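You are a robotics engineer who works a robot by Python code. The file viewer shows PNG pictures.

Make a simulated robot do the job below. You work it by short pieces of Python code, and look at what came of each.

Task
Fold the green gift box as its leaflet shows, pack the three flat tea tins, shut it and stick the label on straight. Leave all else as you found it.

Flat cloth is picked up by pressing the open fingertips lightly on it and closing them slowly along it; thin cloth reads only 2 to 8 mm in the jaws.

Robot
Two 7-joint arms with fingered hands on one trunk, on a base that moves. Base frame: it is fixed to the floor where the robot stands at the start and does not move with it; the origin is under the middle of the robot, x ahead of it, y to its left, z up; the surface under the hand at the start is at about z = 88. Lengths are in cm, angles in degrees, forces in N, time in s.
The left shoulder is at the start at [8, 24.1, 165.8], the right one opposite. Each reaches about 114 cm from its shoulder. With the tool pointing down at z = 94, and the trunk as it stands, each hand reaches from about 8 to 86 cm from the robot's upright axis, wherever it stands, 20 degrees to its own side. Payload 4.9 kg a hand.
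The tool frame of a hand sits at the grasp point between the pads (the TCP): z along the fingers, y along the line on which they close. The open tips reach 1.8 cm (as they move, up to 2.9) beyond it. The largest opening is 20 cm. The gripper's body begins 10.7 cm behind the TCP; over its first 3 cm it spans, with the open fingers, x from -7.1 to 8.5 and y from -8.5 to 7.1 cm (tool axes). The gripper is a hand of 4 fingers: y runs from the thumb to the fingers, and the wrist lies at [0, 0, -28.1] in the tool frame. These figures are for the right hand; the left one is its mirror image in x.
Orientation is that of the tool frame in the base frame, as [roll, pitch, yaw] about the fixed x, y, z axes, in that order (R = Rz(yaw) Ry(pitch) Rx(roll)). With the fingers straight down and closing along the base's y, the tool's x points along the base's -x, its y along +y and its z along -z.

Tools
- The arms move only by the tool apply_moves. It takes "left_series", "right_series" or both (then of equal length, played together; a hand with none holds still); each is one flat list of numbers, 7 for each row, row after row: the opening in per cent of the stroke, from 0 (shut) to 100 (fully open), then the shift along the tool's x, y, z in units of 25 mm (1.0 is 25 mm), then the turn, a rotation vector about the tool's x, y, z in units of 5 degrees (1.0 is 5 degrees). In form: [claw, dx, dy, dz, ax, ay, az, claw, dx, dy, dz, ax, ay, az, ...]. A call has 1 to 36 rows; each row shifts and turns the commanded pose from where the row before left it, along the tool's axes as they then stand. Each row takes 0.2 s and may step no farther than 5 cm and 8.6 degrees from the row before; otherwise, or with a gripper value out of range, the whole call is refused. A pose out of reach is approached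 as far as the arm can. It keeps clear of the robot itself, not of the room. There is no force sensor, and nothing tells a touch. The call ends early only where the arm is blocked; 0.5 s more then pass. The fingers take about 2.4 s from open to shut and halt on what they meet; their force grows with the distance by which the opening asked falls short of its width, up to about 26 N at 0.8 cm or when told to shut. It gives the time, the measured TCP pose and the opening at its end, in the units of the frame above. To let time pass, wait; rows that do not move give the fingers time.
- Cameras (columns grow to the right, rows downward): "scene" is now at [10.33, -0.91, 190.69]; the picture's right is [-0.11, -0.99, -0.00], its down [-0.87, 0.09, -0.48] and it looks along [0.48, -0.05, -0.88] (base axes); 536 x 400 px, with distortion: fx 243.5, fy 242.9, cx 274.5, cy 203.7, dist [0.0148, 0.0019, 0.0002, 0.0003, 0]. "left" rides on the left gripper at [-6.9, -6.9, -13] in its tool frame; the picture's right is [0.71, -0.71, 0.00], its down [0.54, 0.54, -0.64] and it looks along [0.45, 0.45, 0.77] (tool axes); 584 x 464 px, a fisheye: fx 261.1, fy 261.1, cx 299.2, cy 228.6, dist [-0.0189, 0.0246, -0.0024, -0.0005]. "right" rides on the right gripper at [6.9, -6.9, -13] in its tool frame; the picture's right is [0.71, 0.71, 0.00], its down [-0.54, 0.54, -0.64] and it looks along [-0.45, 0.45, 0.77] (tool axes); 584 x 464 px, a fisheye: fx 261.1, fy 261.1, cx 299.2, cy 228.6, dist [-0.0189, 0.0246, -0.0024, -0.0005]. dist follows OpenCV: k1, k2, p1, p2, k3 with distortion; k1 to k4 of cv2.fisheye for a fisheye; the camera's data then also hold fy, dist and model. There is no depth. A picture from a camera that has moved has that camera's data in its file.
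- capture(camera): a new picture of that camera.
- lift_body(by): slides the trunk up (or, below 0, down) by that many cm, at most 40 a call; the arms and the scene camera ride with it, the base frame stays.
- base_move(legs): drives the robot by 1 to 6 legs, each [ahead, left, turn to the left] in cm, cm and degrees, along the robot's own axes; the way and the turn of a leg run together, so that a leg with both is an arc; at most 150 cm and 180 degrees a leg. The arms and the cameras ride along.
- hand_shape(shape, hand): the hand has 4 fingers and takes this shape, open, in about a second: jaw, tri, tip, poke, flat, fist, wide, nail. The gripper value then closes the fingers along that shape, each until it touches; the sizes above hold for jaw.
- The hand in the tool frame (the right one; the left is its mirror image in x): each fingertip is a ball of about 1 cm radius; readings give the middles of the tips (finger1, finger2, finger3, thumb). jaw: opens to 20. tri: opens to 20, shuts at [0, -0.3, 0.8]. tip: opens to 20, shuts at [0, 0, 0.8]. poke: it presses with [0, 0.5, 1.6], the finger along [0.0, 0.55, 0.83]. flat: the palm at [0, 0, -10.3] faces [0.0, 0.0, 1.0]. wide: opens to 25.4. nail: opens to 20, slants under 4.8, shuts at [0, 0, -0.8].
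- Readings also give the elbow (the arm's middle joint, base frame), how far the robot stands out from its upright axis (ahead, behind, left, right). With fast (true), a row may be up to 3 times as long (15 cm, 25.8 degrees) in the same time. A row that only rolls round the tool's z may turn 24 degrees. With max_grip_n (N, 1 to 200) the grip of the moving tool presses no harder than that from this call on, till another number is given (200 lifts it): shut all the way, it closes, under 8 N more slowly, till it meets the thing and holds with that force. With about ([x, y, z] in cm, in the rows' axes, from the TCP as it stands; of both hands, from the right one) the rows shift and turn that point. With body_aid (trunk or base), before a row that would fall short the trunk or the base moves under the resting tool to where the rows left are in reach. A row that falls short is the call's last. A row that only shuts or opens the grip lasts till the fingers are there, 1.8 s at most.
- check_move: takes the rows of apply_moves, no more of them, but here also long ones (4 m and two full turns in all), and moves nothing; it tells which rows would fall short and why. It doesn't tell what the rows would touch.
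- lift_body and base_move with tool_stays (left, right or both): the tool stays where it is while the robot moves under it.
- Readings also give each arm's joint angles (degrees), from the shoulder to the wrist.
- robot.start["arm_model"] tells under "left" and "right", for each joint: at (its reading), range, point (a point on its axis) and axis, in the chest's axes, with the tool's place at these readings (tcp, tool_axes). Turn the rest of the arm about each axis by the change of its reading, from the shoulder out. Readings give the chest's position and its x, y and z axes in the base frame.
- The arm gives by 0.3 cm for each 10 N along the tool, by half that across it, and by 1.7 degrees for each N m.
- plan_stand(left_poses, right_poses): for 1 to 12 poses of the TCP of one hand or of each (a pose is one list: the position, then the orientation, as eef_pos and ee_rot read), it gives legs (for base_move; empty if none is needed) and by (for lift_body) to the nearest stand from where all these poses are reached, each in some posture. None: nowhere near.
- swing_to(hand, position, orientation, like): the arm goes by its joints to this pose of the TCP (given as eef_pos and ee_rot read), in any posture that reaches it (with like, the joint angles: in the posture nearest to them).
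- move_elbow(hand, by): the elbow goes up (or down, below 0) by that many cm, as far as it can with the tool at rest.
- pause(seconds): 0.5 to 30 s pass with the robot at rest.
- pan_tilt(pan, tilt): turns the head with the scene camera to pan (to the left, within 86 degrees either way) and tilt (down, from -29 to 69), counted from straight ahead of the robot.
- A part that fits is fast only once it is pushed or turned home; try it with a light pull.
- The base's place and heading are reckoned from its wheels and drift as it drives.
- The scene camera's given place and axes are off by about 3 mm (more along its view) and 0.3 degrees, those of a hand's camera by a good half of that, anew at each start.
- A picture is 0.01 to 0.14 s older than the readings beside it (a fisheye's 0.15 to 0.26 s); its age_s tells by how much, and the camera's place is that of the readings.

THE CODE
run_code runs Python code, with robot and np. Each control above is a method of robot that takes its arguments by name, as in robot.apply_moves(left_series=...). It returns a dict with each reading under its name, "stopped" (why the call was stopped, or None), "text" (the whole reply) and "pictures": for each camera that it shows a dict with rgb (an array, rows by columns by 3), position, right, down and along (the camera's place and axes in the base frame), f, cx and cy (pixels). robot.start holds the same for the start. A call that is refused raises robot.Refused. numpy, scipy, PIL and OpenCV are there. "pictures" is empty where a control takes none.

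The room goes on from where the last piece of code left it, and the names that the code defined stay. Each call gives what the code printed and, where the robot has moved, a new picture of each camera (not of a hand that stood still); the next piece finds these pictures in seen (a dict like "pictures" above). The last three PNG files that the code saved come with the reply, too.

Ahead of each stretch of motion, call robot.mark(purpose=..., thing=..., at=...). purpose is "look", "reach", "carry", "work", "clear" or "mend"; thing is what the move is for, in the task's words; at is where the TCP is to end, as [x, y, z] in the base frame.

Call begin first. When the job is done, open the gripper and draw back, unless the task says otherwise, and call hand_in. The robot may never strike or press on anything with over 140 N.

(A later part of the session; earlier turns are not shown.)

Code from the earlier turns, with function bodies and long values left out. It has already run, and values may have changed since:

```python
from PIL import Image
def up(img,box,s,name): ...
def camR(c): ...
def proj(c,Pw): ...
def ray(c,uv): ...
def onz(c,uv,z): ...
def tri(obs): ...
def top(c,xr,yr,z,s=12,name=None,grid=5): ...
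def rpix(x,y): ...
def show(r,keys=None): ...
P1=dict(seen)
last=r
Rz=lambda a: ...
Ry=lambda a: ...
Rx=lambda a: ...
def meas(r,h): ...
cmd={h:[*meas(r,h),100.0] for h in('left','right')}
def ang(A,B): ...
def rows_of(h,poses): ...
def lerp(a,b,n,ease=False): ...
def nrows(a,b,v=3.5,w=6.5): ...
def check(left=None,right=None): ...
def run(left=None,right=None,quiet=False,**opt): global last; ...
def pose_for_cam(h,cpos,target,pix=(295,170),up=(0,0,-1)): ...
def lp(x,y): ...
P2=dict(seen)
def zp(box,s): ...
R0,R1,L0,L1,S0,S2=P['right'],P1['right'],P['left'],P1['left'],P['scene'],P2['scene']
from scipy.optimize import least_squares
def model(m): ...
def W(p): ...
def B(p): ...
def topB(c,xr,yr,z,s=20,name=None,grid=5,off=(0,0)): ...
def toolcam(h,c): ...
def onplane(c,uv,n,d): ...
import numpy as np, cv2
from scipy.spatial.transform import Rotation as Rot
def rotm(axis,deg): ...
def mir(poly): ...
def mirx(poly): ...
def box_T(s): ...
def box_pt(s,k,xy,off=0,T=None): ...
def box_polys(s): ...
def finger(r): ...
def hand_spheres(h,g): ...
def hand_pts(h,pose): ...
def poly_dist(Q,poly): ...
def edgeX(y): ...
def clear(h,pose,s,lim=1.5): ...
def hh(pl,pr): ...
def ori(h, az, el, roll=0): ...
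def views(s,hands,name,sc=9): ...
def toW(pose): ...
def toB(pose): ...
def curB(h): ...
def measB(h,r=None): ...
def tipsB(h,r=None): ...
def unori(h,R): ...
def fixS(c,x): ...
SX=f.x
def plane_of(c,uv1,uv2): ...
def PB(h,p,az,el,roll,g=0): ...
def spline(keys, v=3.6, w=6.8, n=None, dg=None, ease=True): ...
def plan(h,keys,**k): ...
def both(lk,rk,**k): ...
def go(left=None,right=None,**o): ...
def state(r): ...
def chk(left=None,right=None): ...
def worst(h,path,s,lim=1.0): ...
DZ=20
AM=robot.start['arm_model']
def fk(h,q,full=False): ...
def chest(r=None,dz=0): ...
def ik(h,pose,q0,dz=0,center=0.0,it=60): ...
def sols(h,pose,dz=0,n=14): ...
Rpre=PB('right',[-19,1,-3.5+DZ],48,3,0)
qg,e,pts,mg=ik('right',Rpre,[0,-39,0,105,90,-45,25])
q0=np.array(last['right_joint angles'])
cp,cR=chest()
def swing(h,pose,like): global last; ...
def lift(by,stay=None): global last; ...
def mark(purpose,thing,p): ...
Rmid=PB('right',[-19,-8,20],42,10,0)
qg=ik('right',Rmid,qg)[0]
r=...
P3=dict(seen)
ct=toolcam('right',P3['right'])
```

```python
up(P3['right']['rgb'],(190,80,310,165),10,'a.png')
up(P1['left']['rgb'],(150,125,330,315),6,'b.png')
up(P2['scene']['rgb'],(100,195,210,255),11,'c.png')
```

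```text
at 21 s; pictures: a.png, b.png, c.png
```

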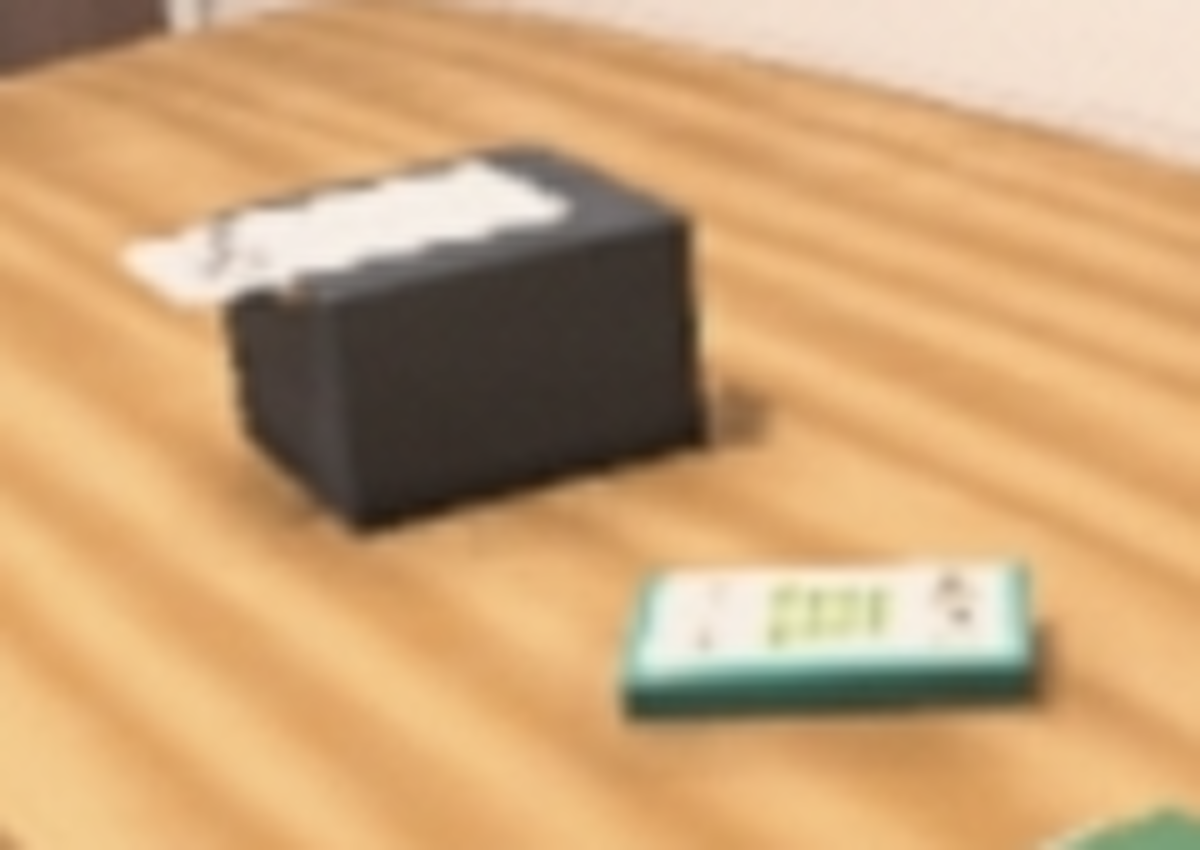

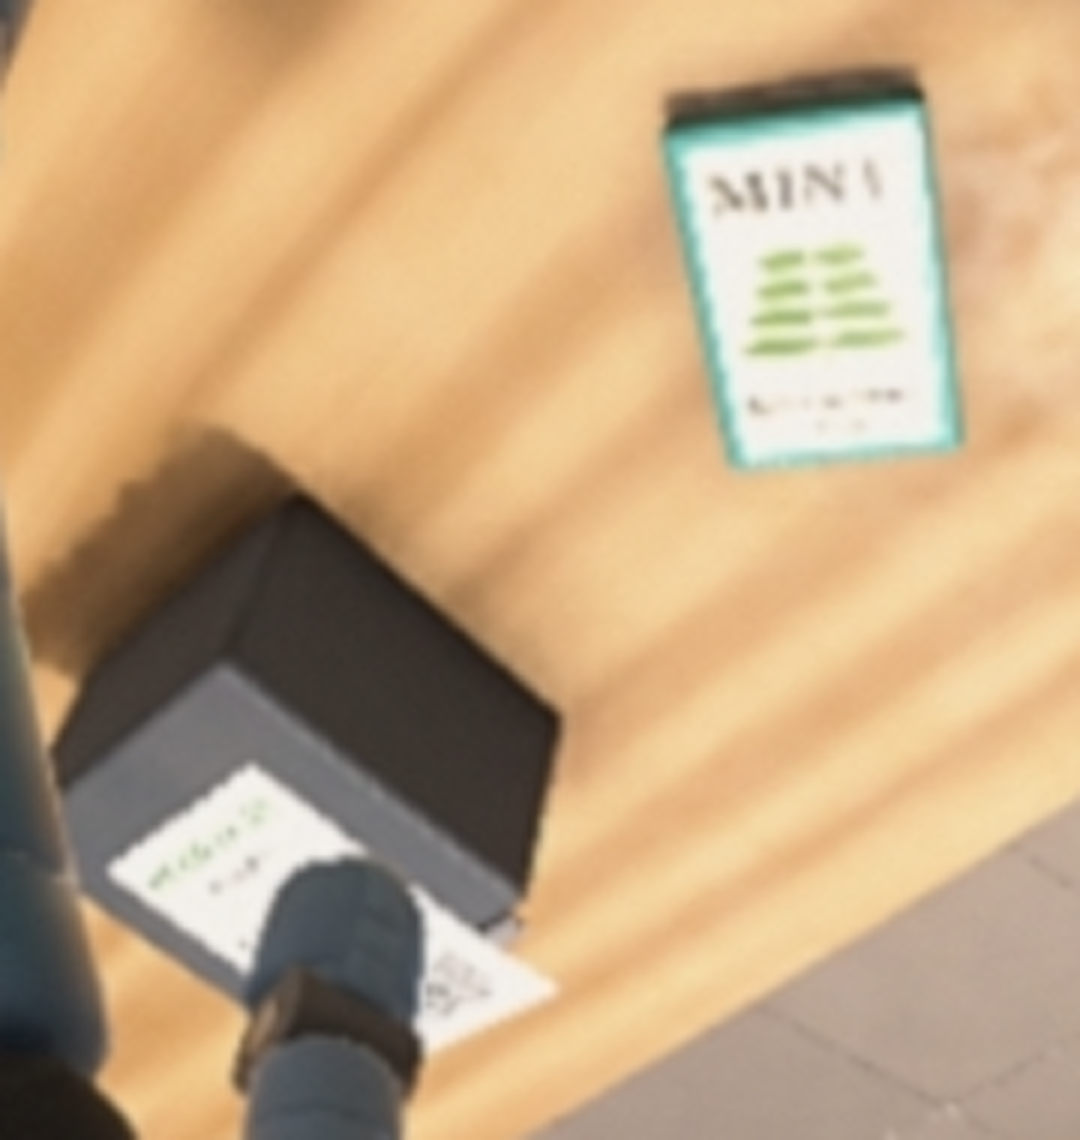

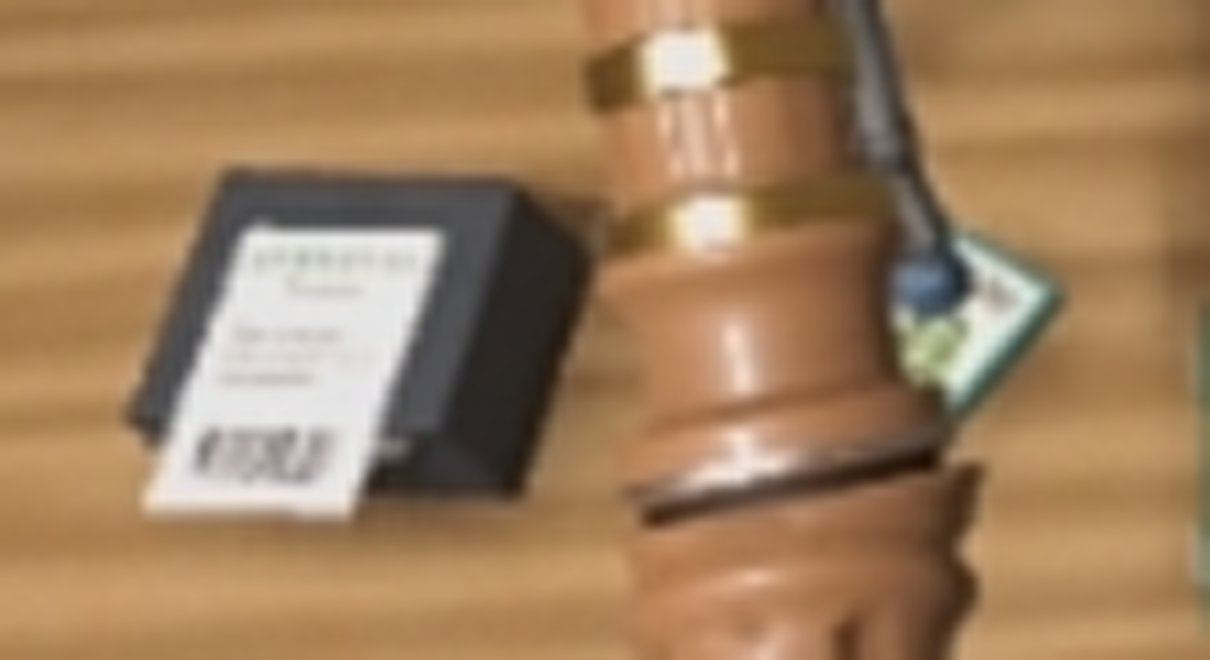

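```python
def triB(obs):
    p,e=tri(obs); return B(p).round(2),e
def onzB(c,uv,z): return B(onz(c,uv,88+z)).round(2)
a=zp((190,80),10); b=zp((150,125),6); c_=zp((100,195),11); R3=P3['right']; S2c=fixS(S2,SX)
for k,o in {'blk top BR':[(R3,a(686,216)),(L1,b(222,660)),(S2c,c_(512,180))],'blk bot BR':[(R3,a(708,442)),(L1,b(298,492))],'blk bot FR':[(R3,a(362,532)),(L1,b(560,712)),(S2c,c_(524,496))],'blk top FR':[(R3,a(335,305)),(L1,b(524,898)),(S2c,c_(440,436))],
 'lab BR':[(R3,a(572,207)),(L1,b(252,762)),(S2c,c_(445,233))],'lab BL':[(R3,a(478,158)),(L1,b(106,870)),(S2c,c_(245,228))],'lab FR':[(R3,a(185,305)),(L1,b(558,990)),(S2c,c_(350,519))],'lab FL':[(R3,a(118,255)),(S2c,c_(143,513))],
 'mint a':[(R3,a(624,688)),(L1,b(966,447))],'mint b':[(R3,a(1036,660)),(L1,b(924,97))],'mint c':[(R3,a(1028,563)),(L1,b(664,130))],'mint d':[(R3,a(650,570)),(L1,b(730,472))]}.items(): print(k,triB(o))
# fatter shut fingers in the model
def finger(r):
    k=(r-5.9)/5.1; tipz=1.9-1.1*k*k
    if k>=0: return np.array([[5.8,-10.9],[5.8+3.35*k,-4.7-1.0*k*k],[5.85+4.7*k,-0.8-1.1*k*k],[r,tipz]])
    return np.array([[5.8,-10.9],[5.8+1.3*k,-4.7-0.2*k*k],[5.85+3.6*k,-0.8-0.7*k*k],[r,tipz]])
def forkL(th,Y=10.5,s=9.8,off=2.9,el=11,g=49):
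    t=np.radians(th); p=np.array([7.6+s*np.cos(t)-off*np.sin(t),Y,s*np.sin(t)+off*np.cos(t)])
    return PB('left',p,-90,el,-90+th,g)
q=np.array([41,30,-58,67,94,-79,134.])
for po in[PB('left',[17,23,7],-90,18,-90,49),PB('left',[17,10.5,5.7],-90,11,-90,49)]+[forkL(t) for t in(30,60,90,120)]:
    q,e,pts,mg=ik('left',po,q,-20,0.5); print(po[0].round(1),q.round(0),round(e,2),'elbow',pts[3].round(0),'wrist',pts[5].round(0),round(mg))
```

```text
blk top BR (array([12.58, 52.7 ,  7.46]), [0.34, 0.26, 0.12])
blk bot BR (array([12.69, 52.8 ,  0.42]), [0.23, 0.23])
blk bot FR (array([ 2.21, 54.33,  0.36]), [0.41, 0.33, 0.16])
blk top FR (array([ 2.12, 54.34,  7.26]), [0.14, 0.15, 0.17])
lab BR (array([10.34, 54.9 ,  7.85]), [0.43, 0.3, 0.16])
lab BL (array([11.62, 62.52,  7.9 ]), [0.43, 0.36, 0.08])
lab FR (array([-0.94, 57.04,  7.56]), [0.31, 0.27, 0.18])
lab FL (array([-3.000e-02,  6.417e+01,  7.940e+00]), [0.06, 0.06])
mint a (array([ 0.75, 38.89,  1.18]), [0.17, 0.17])
mint b (array([ 8.07, 32.9 ,  1.45]), [0.22, 0.22])
mint c (array([11.73, 37.41,  1.42]), [0.23, 0.23])
mint d (array([ 4.62, 43.44,  1.55]), [0.26, 0.26])
[17. 23.  7.] [ 52.  39. -65.  63. 107. -85. 130.] 0.0 elbow [-24.  50.  24.] wrist [17. 50. 16.] 30
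[17.  10.5  5.7] [ 41.  32. -59.  62. 108. -79. 128.] 0.0 elbow [-23.  43.  21.] wrist [17. 38. 11.] 36
[14.6 10.5  7.4] [ 46.  28. -59.  70. 103. -80. 103.] 0.0 elbow [-26.  43.  19.] wrist [15. 38. 13.] 35
[10.  10.5  9.9] [ 57.  23. -65.  83.  99. -82.  79.] 0.0 elbow [-31.  43.  17.] wrist [10. 38. 15.] 33
[ 4.7 10.5  9.8] [ 70.  14. -71.  92.  92. -88.  52.] 0.0 elbow [-37.  39.  15.] wrist [ 5. 38. 15.] 27
[ 0.2 10.5  7. ] [  58.    1.  -46.   94.   80. -101.   18.] 0.0 elbow [-41.  30.  13.] wrist [ 0. 38. 12.] 14
at 21 s; pictures: none, as the robot has not moved
```

```python
def preview(h,qg):
    q0=np.array(last[h+'_joint angles']); cp,cR=chest()
    for t in np.linspace(0,1,9):
        p,R,pts,_=fk(h,q0+(qg-q0)*t,True); po=toB((cR@p+cp,cR@R,cmd[h][2])); C,rr=hand_pts(h,po)
        print(po[0].round(0),unori(h,po[1]),'minz',(C[:,2]-rr).min().round(1),'maxX',(C[:,0]+rr).max().round(1),'elbow',B(cR@pts[3]+cp).round(0))
Lpre=PB('left',[17,24,7+DZ],-90,18,-90,49)
qg,e,pts,mg=ik('left',Lpre,[52,39,-65,63,107,-85,130]); print(qg.round(0)); preview('left',qg)
qg2,e,pts,mg=ik('left',Lpre,[52,39,-65,63,-73,85,-50]); print(qg2.round(0)); preview('left',qg2)
```

```text
[ 53.  39. -65.  62. 107. -86. 129.]
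[15. 25. 26.] [-92.   24.3 -89.8] minz 23.7 maxX 26.7 elbow [-3. 23. 62.]
[23. 44. 30.] [-69.7  38.8 -74.5] minz 28.0 maxX 30.8 elbow [-4. 30. 60.]
[29. 57. 39.] [-47.8  43.9 -53.3] minz 36.4 maxX 32.9 elbow [-5. 35. 59.]
[34. 62. 47.] [-35.4  42.3 -36.7] minz 44.7 maxX 35.7 elbow [-7. 40. 57.]
[36. 59. 51.] [-35.4  39.9 -29.9] minz 48.9 maxX 38.6 elbow [-9. 44. 55.]
[37. 52. 50.] [-45.2  38.6 -33.6] minz 47.2 maxX 39.0 elbow [-12.  47.  53.]
[34. 43. 43.] [-61.2  36.5 -47.3] minz 40.8 maxX 38.3 elbow [-15.  49.  50.]
[27. 33. 35.] [-78.1  29.9 -67.6] minz 32.4 maxX 35.2 elbow [-19.  50.  47.]
[17. 24. 27.] [-90.  18. -90.] minz 23.9 maxX 28.6 elbow [-24.  50.  44.]
[ 53.  39. -65.  62. -73.  86. -51.]
[15. 25. 26.] [-92.   24.3 -89.8] minz 23.7 maxX 26.7 elbow [-3. 23. 62.]
[18. 55. 22.] [-73.8  69.3 -59.9] minz 19.3 maxX 28.3 elbow [-4. 30. 60.]
[20. 83. 33.] [67.4 63.3 98.9] minz 30.9 maxX 28.3 elbow [-5. 35. 59.]
[25. 98. 55.] [ 71.9  22.  130.4] minz 51.9 maxX 28.8 elbow [-7. 40. 57.]
[34. 95. 75.] [ 57.3 -12.8 162.6] minz 61.5 maxX 35.8 elbow [-9. 44. 55.]
[44. 77. 81.] [  22.1  -30.  -151.5] minz 61.6 maxX 46.1 elbow [-12.  47.  53.]
[48. 54. 69.] [ -19.3  -19.6 -108.3] minz 54.3 maxX 49.9 elbow [-15.  49.  50.]
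[39. 34. 47.] [-52.8   3.1 -88.7] minz 40.5 maxX 40.7 elbow [-19.  50.  47.]
[17. 24. 27.] [-90.  18. -90.] minz 23.9 maxX 28.6 elbow [-24.  50.  44.]
at 21 s; pictures: none, as the robot has not moved
```

```python
def nullpath(h,pose,q,sign,n=40,dz=0):
    out=[]; prev=None; rg=np.array(AM[h]['range']); save=AM[h]['range']; AM[h]['range']=[[-400,400]]*7
    q=ik(h,pose,q,dz)[0]
    for i in range(n):
        t,Rt,pts,axs=fk(h,q,True); J=np.r_[np.cross(axs,t-pts).T/30,axs.T]; v=np.linalg.svd(J)[2][-1]
        if prev is None: v*=np.sign(v[2])*sign
        elif v@prev<0: v=-v
        prev=v; q,e,pts,_=ik(h,pose,q+v*8,dz); out.append((q.round(0),pts[3].round(0)))
    AM[h]['range']=save; return out
for az,el in((-90,18),(-78,18)):
    print(az)
    for q,e in nullpath('left',PB('left',[17,24,27],az,el,-90,49),last['left_joint angles'],-1,36)[::3]: print('  ',q,e)
```

```text
-90
   [ -10.   70.  121.   62.  -50. -118.   74.] [-4. 25. 60.]
   [ -14.   63.  109.   62.  -33. -124.   81.] [-6. 23. 56.]
   [ -16.   56.   97.   62.  -15. -127.   90.] [-9. 23. 52.]
   [ -16.   49.   85.   62.    2. -128.   99.] [-11.  23.  49.]
   [ -14.   42.   72.   62.   19. -127.  108.] [-14.  25.  45.]
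   [ -10.   36.   58.   62.   34. -123.  116.] [-17.  27.  43.]
   [  -3.   32.   41.   62.   47. -119.  122.] [-19.  30.  41.]
   [   7.   29.   23.   62.   59. -114.  126.] [-20.  33.  40.]
   [  17.   27.    5.   62.   68. -109.  128.] [-22.  36.  40.]
   [  28.   28.  -13.   62.   77. -104.  130.] [-23.  40.  40.]
   [ 39.  30. -32.  62.  87. -98. 131.] [-23.  43.  41.]
   [ 47.  34. -50.  62.  97. -92. 130.] [-24.  47.  42.]
-78
   [ -14.   72.  126.   75.  -44. -116.   73.] [-4. 22. 62.]
   [ -19.   64.  115.   75.  -28. -122.   82.] [-6. 19. 57.]
   [ -22.   57.  105.   75.  -11. -125.   92.] [-10.  18.  52.]
   [ -24.   48.   95.   75.    6. -125.  103.] [-13.  19.  48.]
   [ -24.   40.   83.   75.   22. -123.  113.] [-17.  21.  44.]
   [ -21.   33.   70.   75.   37. -119.  122.] [-20.  23.  41.]
   [ -14.   26.   54.   75.   50. -113.  128.] [-23.  27.  39.]
   [  -3.   22.   36.   75.   59. -108.  132.] [-25.  30.  38.]
   [   9.   20.   18.   75.   66. -103.  135.] [-26.  33.  37.]
   [ 22.  19.  -1.  75.  73. -99. 136.] [-27.  36.  37.]
   [ 35.  20. -19.  75.  79. -94. 138.] [-28.  39.  37.]
   [ 47.  22. -38.  75.  85. -89. 138.] [-29.  42.  38.]
at 21 s; pictures: none, as the robot has not moved
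```

```python
mark('reach','green gift box: back wall',[17,24,7])
try:
    Lp=PB('left',[17,24,27],-90,18,-90,0)
    r=swing('left',Lp,ik('left',Lp,[39,30,-32,62,87,-98,131])[0])
except robot.Refused as e: print('refused',e)
```

```text
t 29.6 stopped None chest z 165.77
left [16.95 24.14 26.94] [-90.1  18.  -89.8] gap 0.0 err [-0.05  0.14 -0.06] 0.2 elbow [-24.  43.  40.] q [38.4, 28.9, -30.4, 63.9, 85.7, -99.5, 130.9]
right [-18.96   1.07  16.54] [48.2  3.3  0.1] gap 0.0 err [0.04 0.07 0.04] 0.3 elbow [-72. -17.  41.] q [2.9, -41.5, 0.2, 103.0, 107.1, -55.9, 12.4]
at 30 s; pictures: scene, left
```

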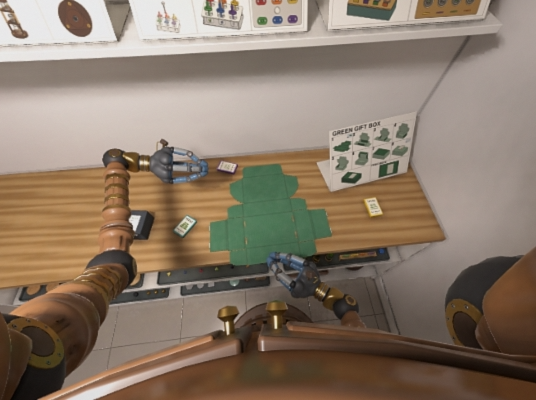

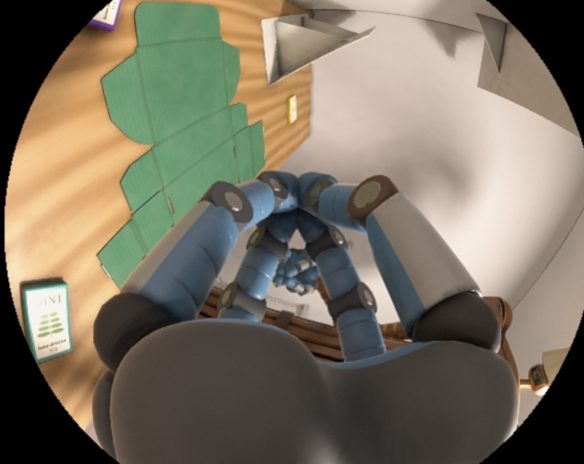

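```python
for h in cmd:
    po=curB(h); po[0]=po[0]-[0,0,20]; print(h,clear(h,po,{},4))
r=lift(-20)
```

```text
left {'table': (3.9, 59)}
right {'front': (2.95, 11)}
t 32.6 stopped None chest z 145.89
left [16.97 24.18  7.1 ] [-90.   18.  -89.8] gap 0.0 err [-0.03  0.18  0.1 ] 0.2 elbow [-24.  43.  20.] q [39.1, 29.1, -31.8, 63.7, 86.4, -98.9, 130.7]
right [-19.11   1.06  -3.55] [48.1  3.3  0. ] gap 0.0 err [-0.11  0.06 -0.05] 0.3 elbow [-72. -18.  22.] q [3.1, -41.3, 0.2, 102.6, 107.1, -56.1, 12.2]
at 33 s; pictures: scene, right, left
```

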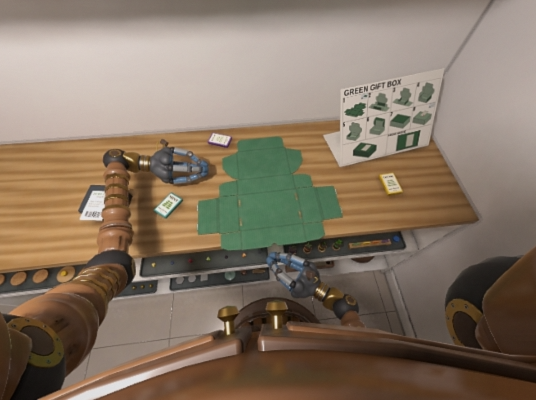

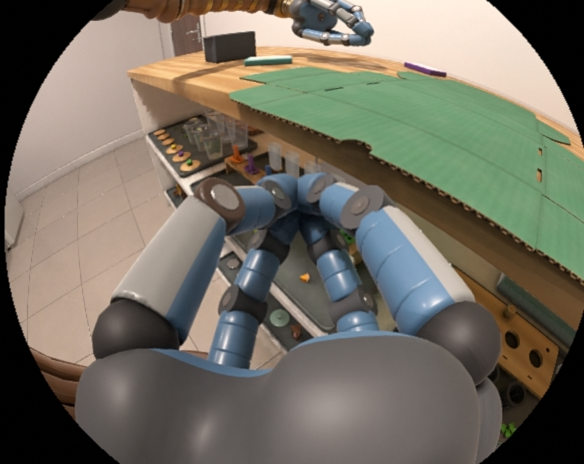

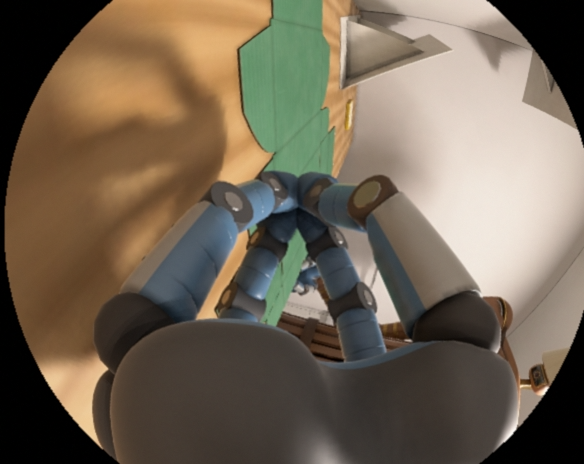

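```python
def cams(d=None):
    d=dict(d or seen)
    if 'scene' in d: d['scene']=fixS(d['scene'],SX)
    return d
def grab(names=('scene','left','right')):
    return cams({n:robot.capture(camera=n)['pictures'][n] for n in names})
def overlay(c,s,name=None,box=None,sc=3,extra=(),only=None,tips=True):
    H,Wd=c['rgb'].shape[:2]; box=box or(0,0,Wd,H); x0,y0,x1,y1=box
    im=cv2.resize(c['rgb'][y0:y1,x0:x1],None,fx=sc,fy=sc,interpolation=cv2.INTER_CUBIC)
    def line(pts,col,closed=True):
        pts=np.array(pts,float); n=len(pts)
        for i in range(n if closed else n-1):
            Q=np.linspace(pts[i],pts[(i+1)%n],16); uv=(proj(c,W(Q))-[x0,y0]+.5)*sc-.5
            if (uv>-5000).all(): cv2.polylines(im,[(uv*16).astype(np.int32)],False,col,1,cv2.LINE_AA,4)
    if s is not None:
        for k,p in box_polys(s).items():
            if only is None or k in only: line(p,(255,0,255))
    for e in extra: line(e,(0,0,255),False)
    if name: Image.fromarray(im).save(name)
    return im
C=cams(); P4=C
edge=[[[edgeX(y),y,0] for y in(-30,-10,10,30,60)]]
overlay(C['right'],{},'a.png',(200,30,584,290),3.6,edge)
overlay(C['left'],{},'b.png',(200,0,400,200),5,edge)
overlay(C['scene'],{},'c.png',(180,120,360,270),7,edge)
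```

```text
at 33 s; pictures: a.png, b.png, c.png
```

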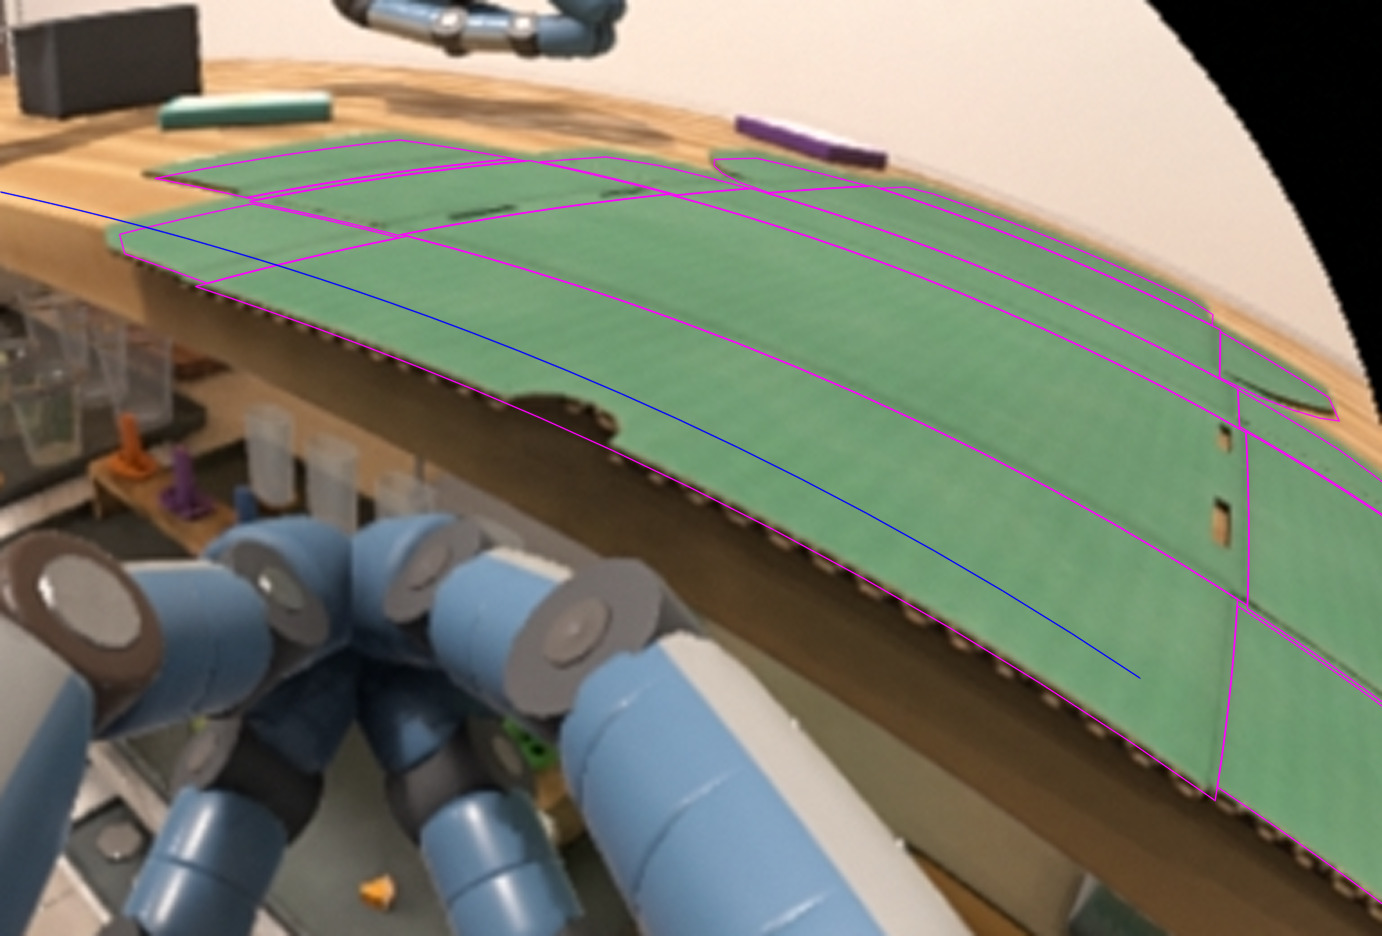

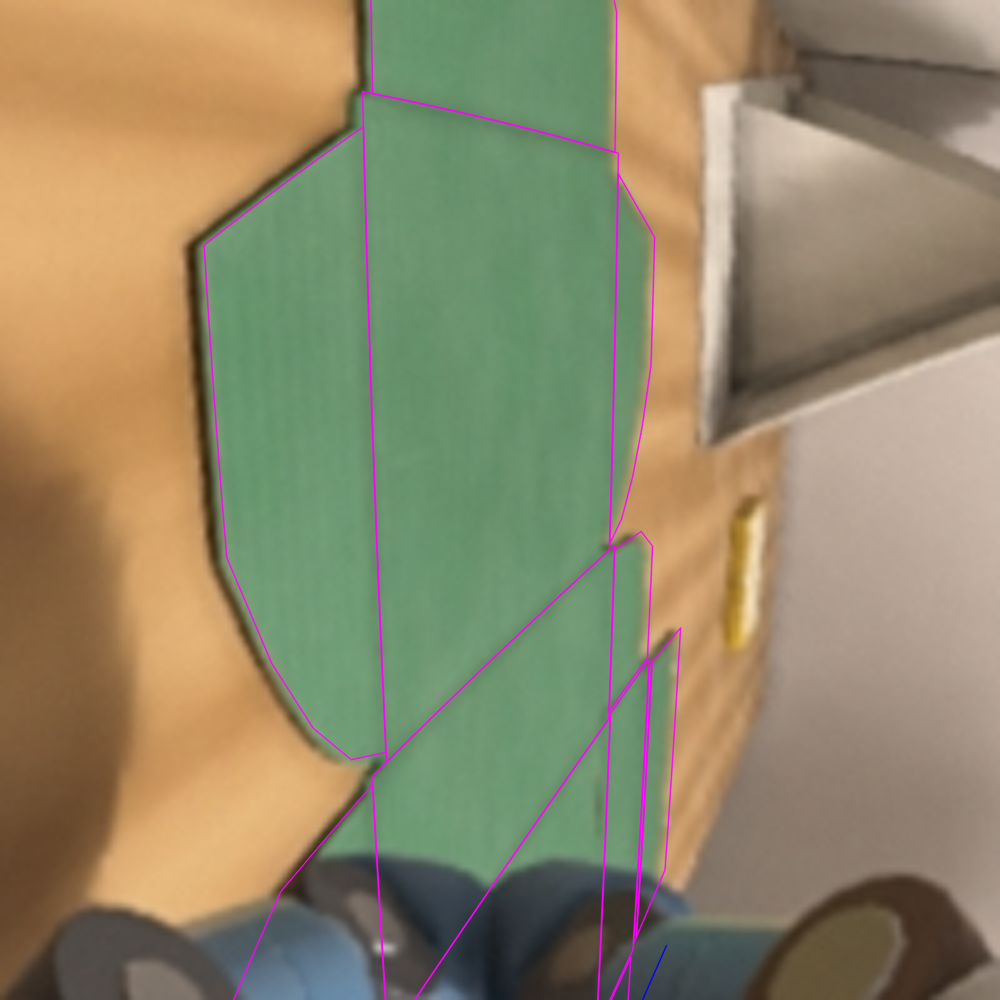

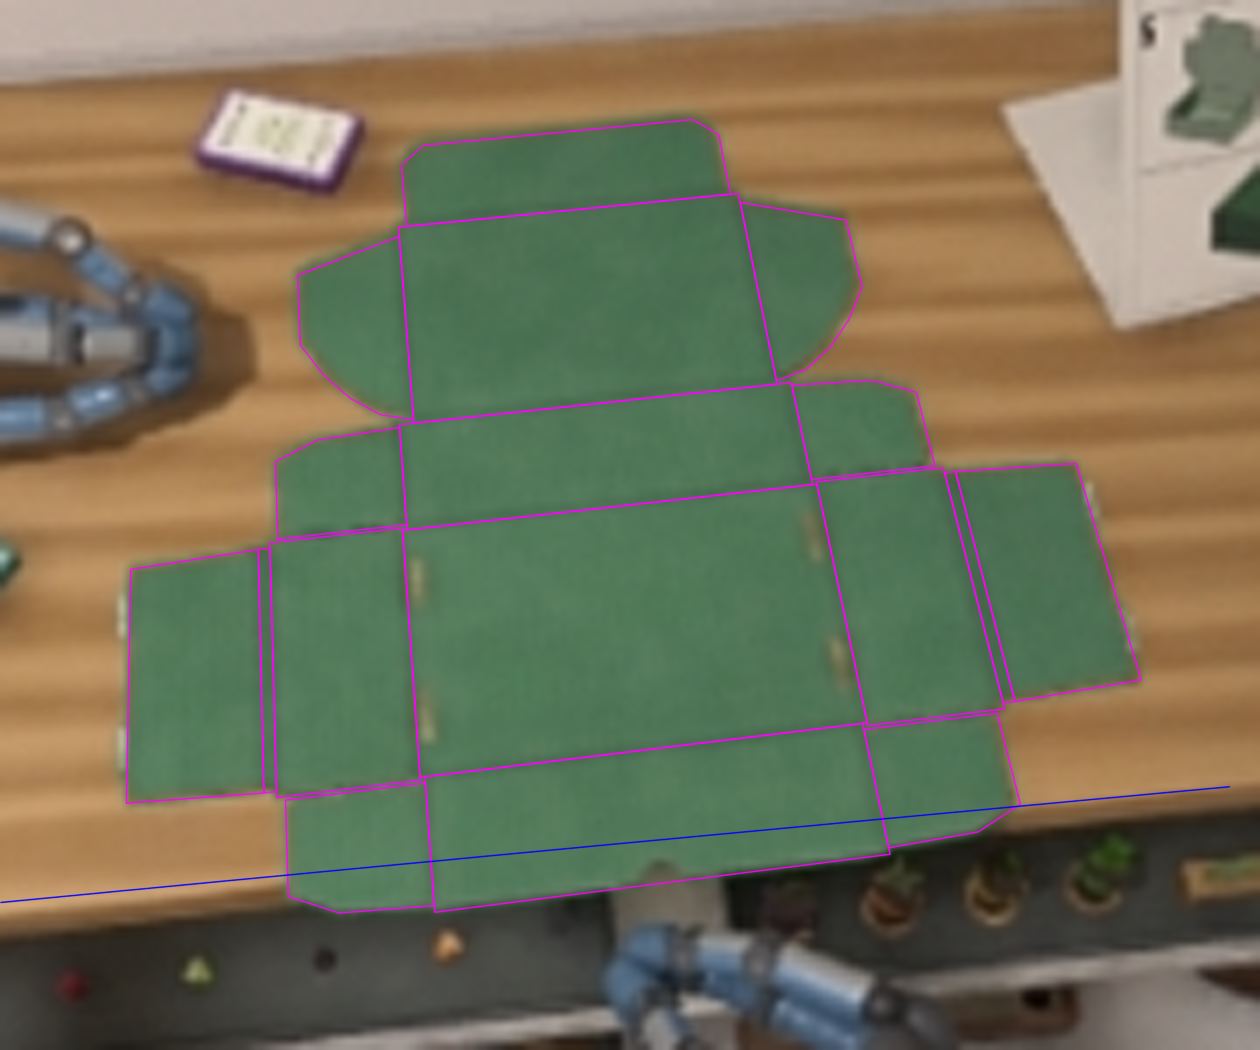

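```python
def liftpose(hz):
    return PB('right',[-14.97+51.5*(1-np.cos(np.arcsin(max(hz,0)/51.5)))+0.04*max(hz-2,0),4.5,hz-2.4],48,3,0)
pr=plan('right',[PB('right',[-15.6,4,-3.5],48,3,0),liftpose(-0.6)],v=2.0)+[liftpose(z) for z in(0.4,1.6,3,4.5,6)]
print(worst('right',pr,{}))
pl=plan('left',[PB('left',[17,23.5,6.6],-90,16,-90,49)],n=len(pr))
mark('work','green gift box: tip the blank up by its front edge',pr[-1][0])
r=go(pl,pr)
```

```text
{'front': (-1.07, 22, 7), 'table': (0.25, 27, 6)}
t 34.9 stopped None chest z 145.63
left [16.99 23.48  6.65] [-90.   15.8 -90. ] gap 8.67 err [-0.01 -0.02  0.05] 0.2 elbow [-23.  42.  20.] q [38.5, 28.8, -31.1, 62.4, 88.0, -98.9, 129.8]
right [-14.79   4.43   1.45] [48.1  6.2  1.3] gap 0.0 err [-0.33 -0.07 -2.15] 3.4 elbow [-72. -18.  21.] q [-0.1, -41.1, -3.8, 113.2, 96.4, -46.0, 27.1]
at 35 s; pictures: scene, right, left
```

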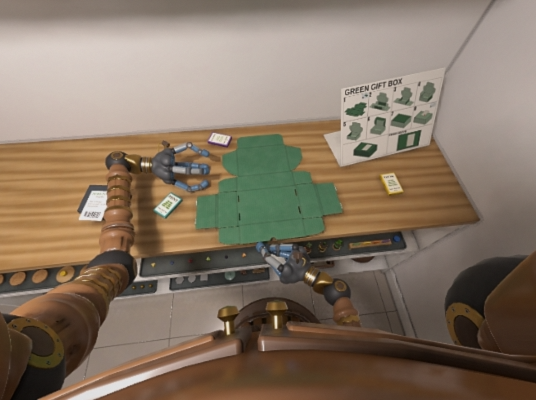

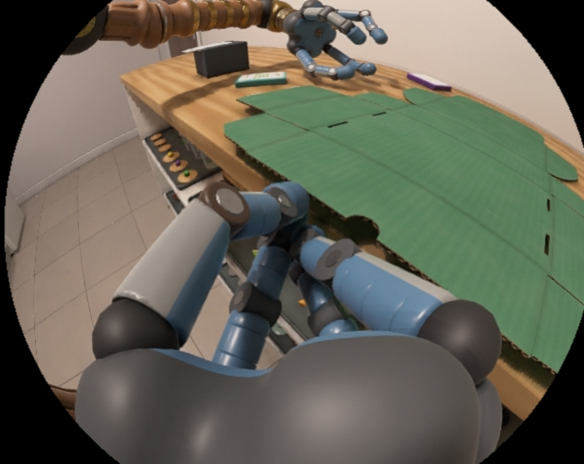

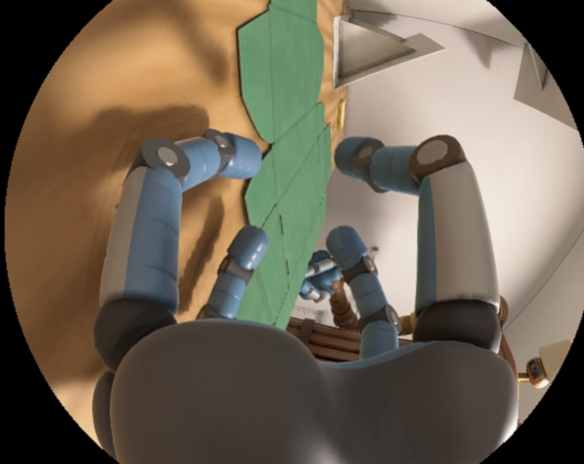

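```python
print(last['right_fingertips']); print(tipsB('right')); print(last['left_fingertips']); print(tipsB('left'))
rr=robot.capture(camera='right'); print(rr.keys()); print(rr['text'][:900])
C=grab()
overlay(C['right'],None,'a.png',(180,100,500,380),4,edge)
overlay(C['left'],None,'b.png',(200,120,420,340),5,edge)
overlay(C['scene'],None,'c.png',(200,200,340,300),9,edge)
```

```text
[[-1.7, 1.63, -0.22], [-3.06, 3.26, 1.64], [-0.85, 0.35, 1.22], [0.0, -0.45, 0.54]]
[[-15.18   4.15  -0.87]
 [-13.99   5.26  -3.17]
 [-14.32   5.52   0.48]
 [-14.64   5.07   1.72]]
[[-5.23, 0.0, 0.73], [0.03, 5.26, 0.74], [5.18, 0.09, 0.75], [0.01, -5.33, 0.82]]
[[20.69 23.78  2.89]
 [13.25 23.78  2.89]
 [13.26 21.78  9.91]
 [20.75 21.66 10.06]]
dict_keys(['stopped', 'text', 'taken', 'pictures'])
taken
at 37 s; pictures: a.png, b.png, c.png
```

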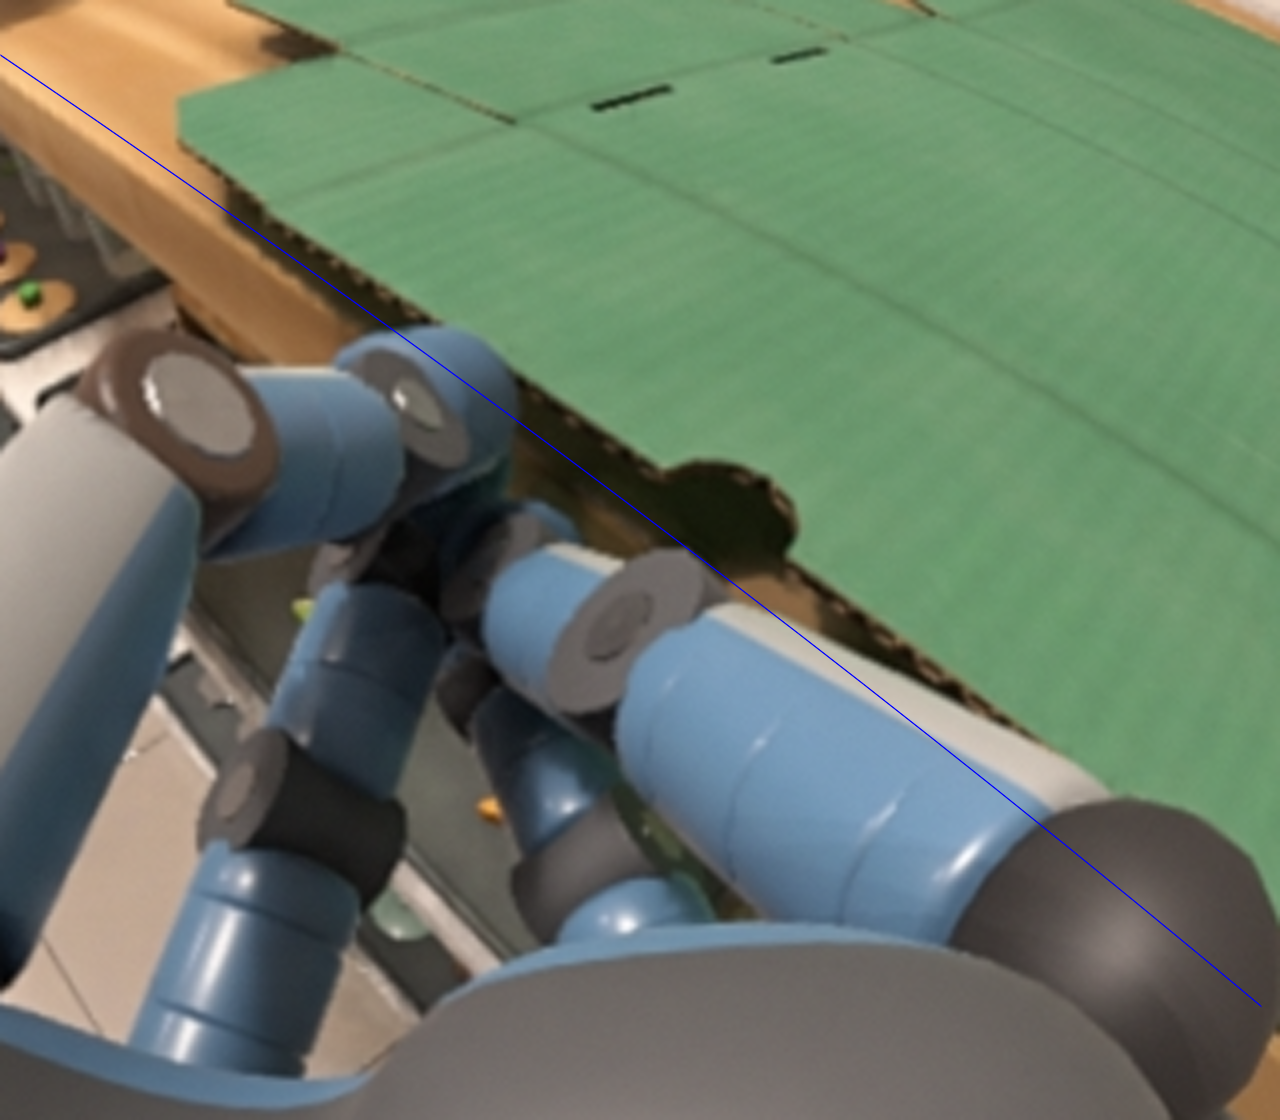

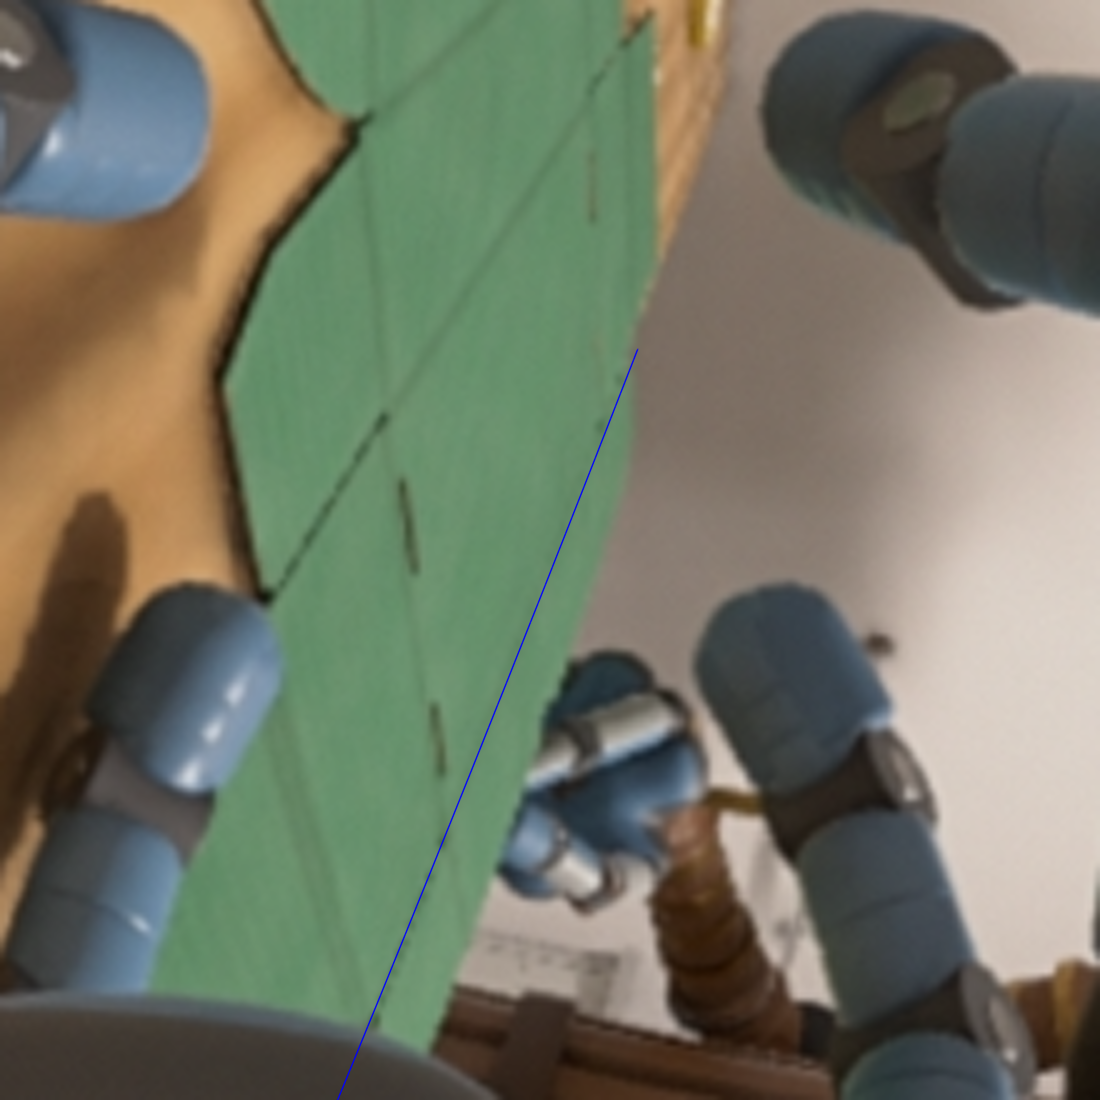

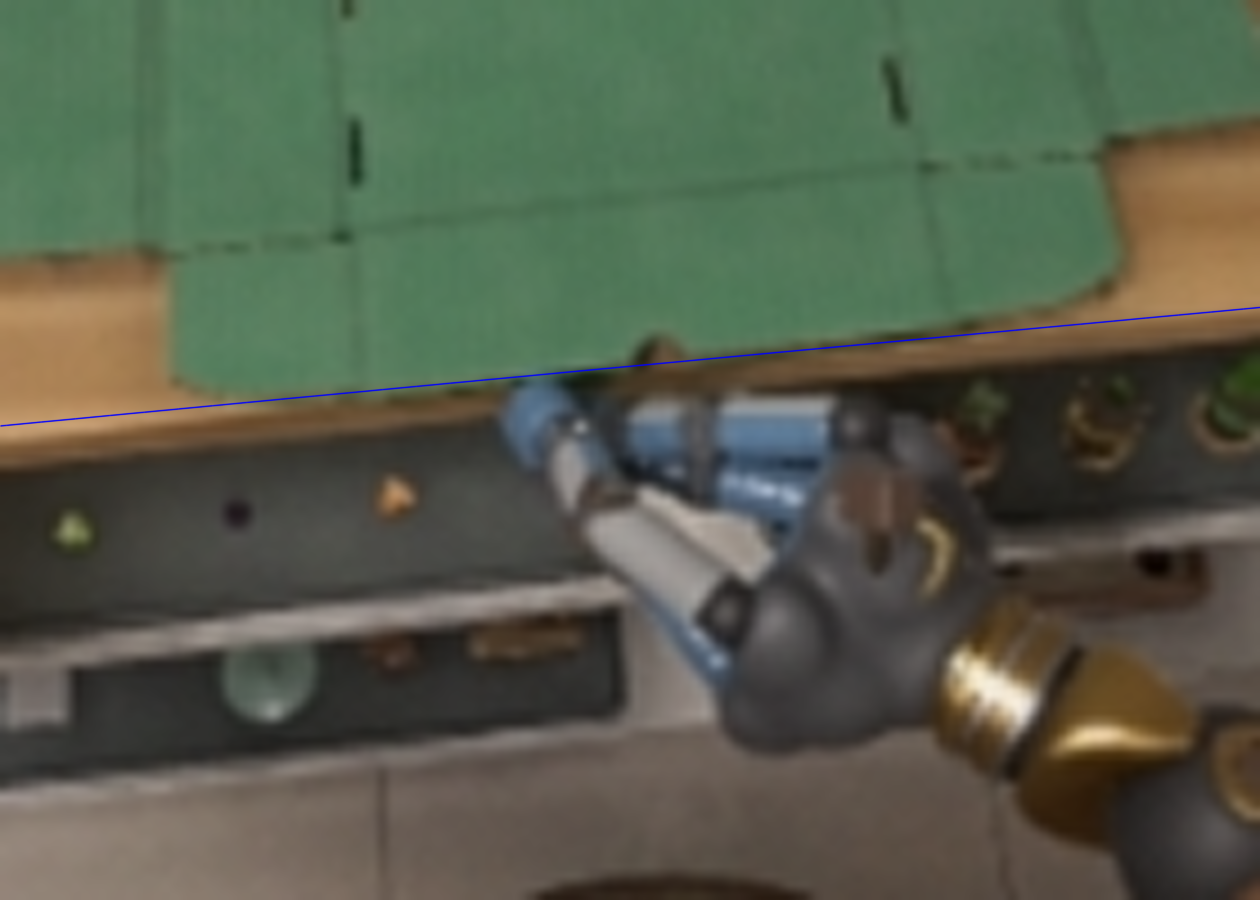

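```python
P5=C
def fit(obs,s0,free,prior=None,verbose=True):
    # obs: (cam, uv, panel, (x,y))
    def mk(x): s=dict(s0); s.update(dict(zip(free,x))); return s
    def res(x):
        s=mk(x); T=box_T(s); o=[proj(c,W(box_pt(s,k,xy,0,T)))-np.array(uv) for c,uv,k,xy in obs]
        return np.r_[np.concatenate(o),[(x[i]-s0.get(k,0))/(prior or {}).get(k,100) for i,k in enumerate(free)]]
    f=least_squares(res,[s0.get(k,0) for k in free],loss='soft_l1'); s=mk(f.x)
    if verbose: print({k:round(float(v),1) for k,v in s.items()}); print(f.fun[:2*len(obs)].round(1).reshape(-1,2).tolist())
    return s
a=zp((180,100),4); b=zp((200,120),5); c_=zp((200,200),9)
obs=[(C['right'],a(594,108),'base',(-5.65,11.35)),(C['right'],a(670,89),'base',(-2.45,11.35)),(C['right'],a(773,61),'base',(2.45,11.35)),(C['right'],a(826,50),'base',(5.65,11.35)),(C['right'],a(515,122),'base',(-7.7,11.8)),(C['right'],a(178,100),'earFL',(-13.2,18.9)),(C['right'],a(790,560),'front',(-15,-1.1)),
(C['left'],b(358,125),'back',(14.85,11.2)),(C['left'],b(222,380),'earBL',(13.2,18.9)),(C['left'],b(385,415),'base',(7.7,11.8)),(C['left'],b(402,480),'base',(5.65,11.35)),(C['left'],b(415,572),'base',(2.45,11.35)),(C['left'],b(435,703),'base',(-2.45,11.35)),(C['left'],b(441,775),'base',(-5.65,11.35)),
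(C['scene'],c_(343,237),'base',(-7.7,11.8)),(C['scene'],c_(925,166),'base',(-7.7,-11.8)),(C['scene'],c_(657,337),'front',(-13.95,0))]
s=fit(obs,dict(z=2,pitch=3),['x','y','z','yaw','pitch','roll','front','back'])
print(box_pt(s,'front',(-15,5)))
overlay(C['scene'],s,'a.png',(180,120,360,270),7,edge)
```

```text
{'z': 0.9, 'pitch': 4.0, 'x': 1.8, 'y': 0.7, 'yaw': -0.1, 'roll': 1.3, 'front': -0.8, 'back': 0.0}
[[0.8, 0.9], [1.2, 0.2], [-0.3, 0.9], [-0.4, 0.5], [3.2, 0.1], [3.3, -0.3], [-0.3, -0.0], [0.3, -0.0], [-0.4, 0.3], [0.5, 1.0], [0.2, -0.1], [0.3, 1.2], [0.0, 1.0], [1.0, 1.1], [-0.7, -1.1], [-1.4, -0.1], [-1.1, -0.2]]
[-13.14125024   5.72324104   2.00036622]
at 37 s; pictures: a.png
```

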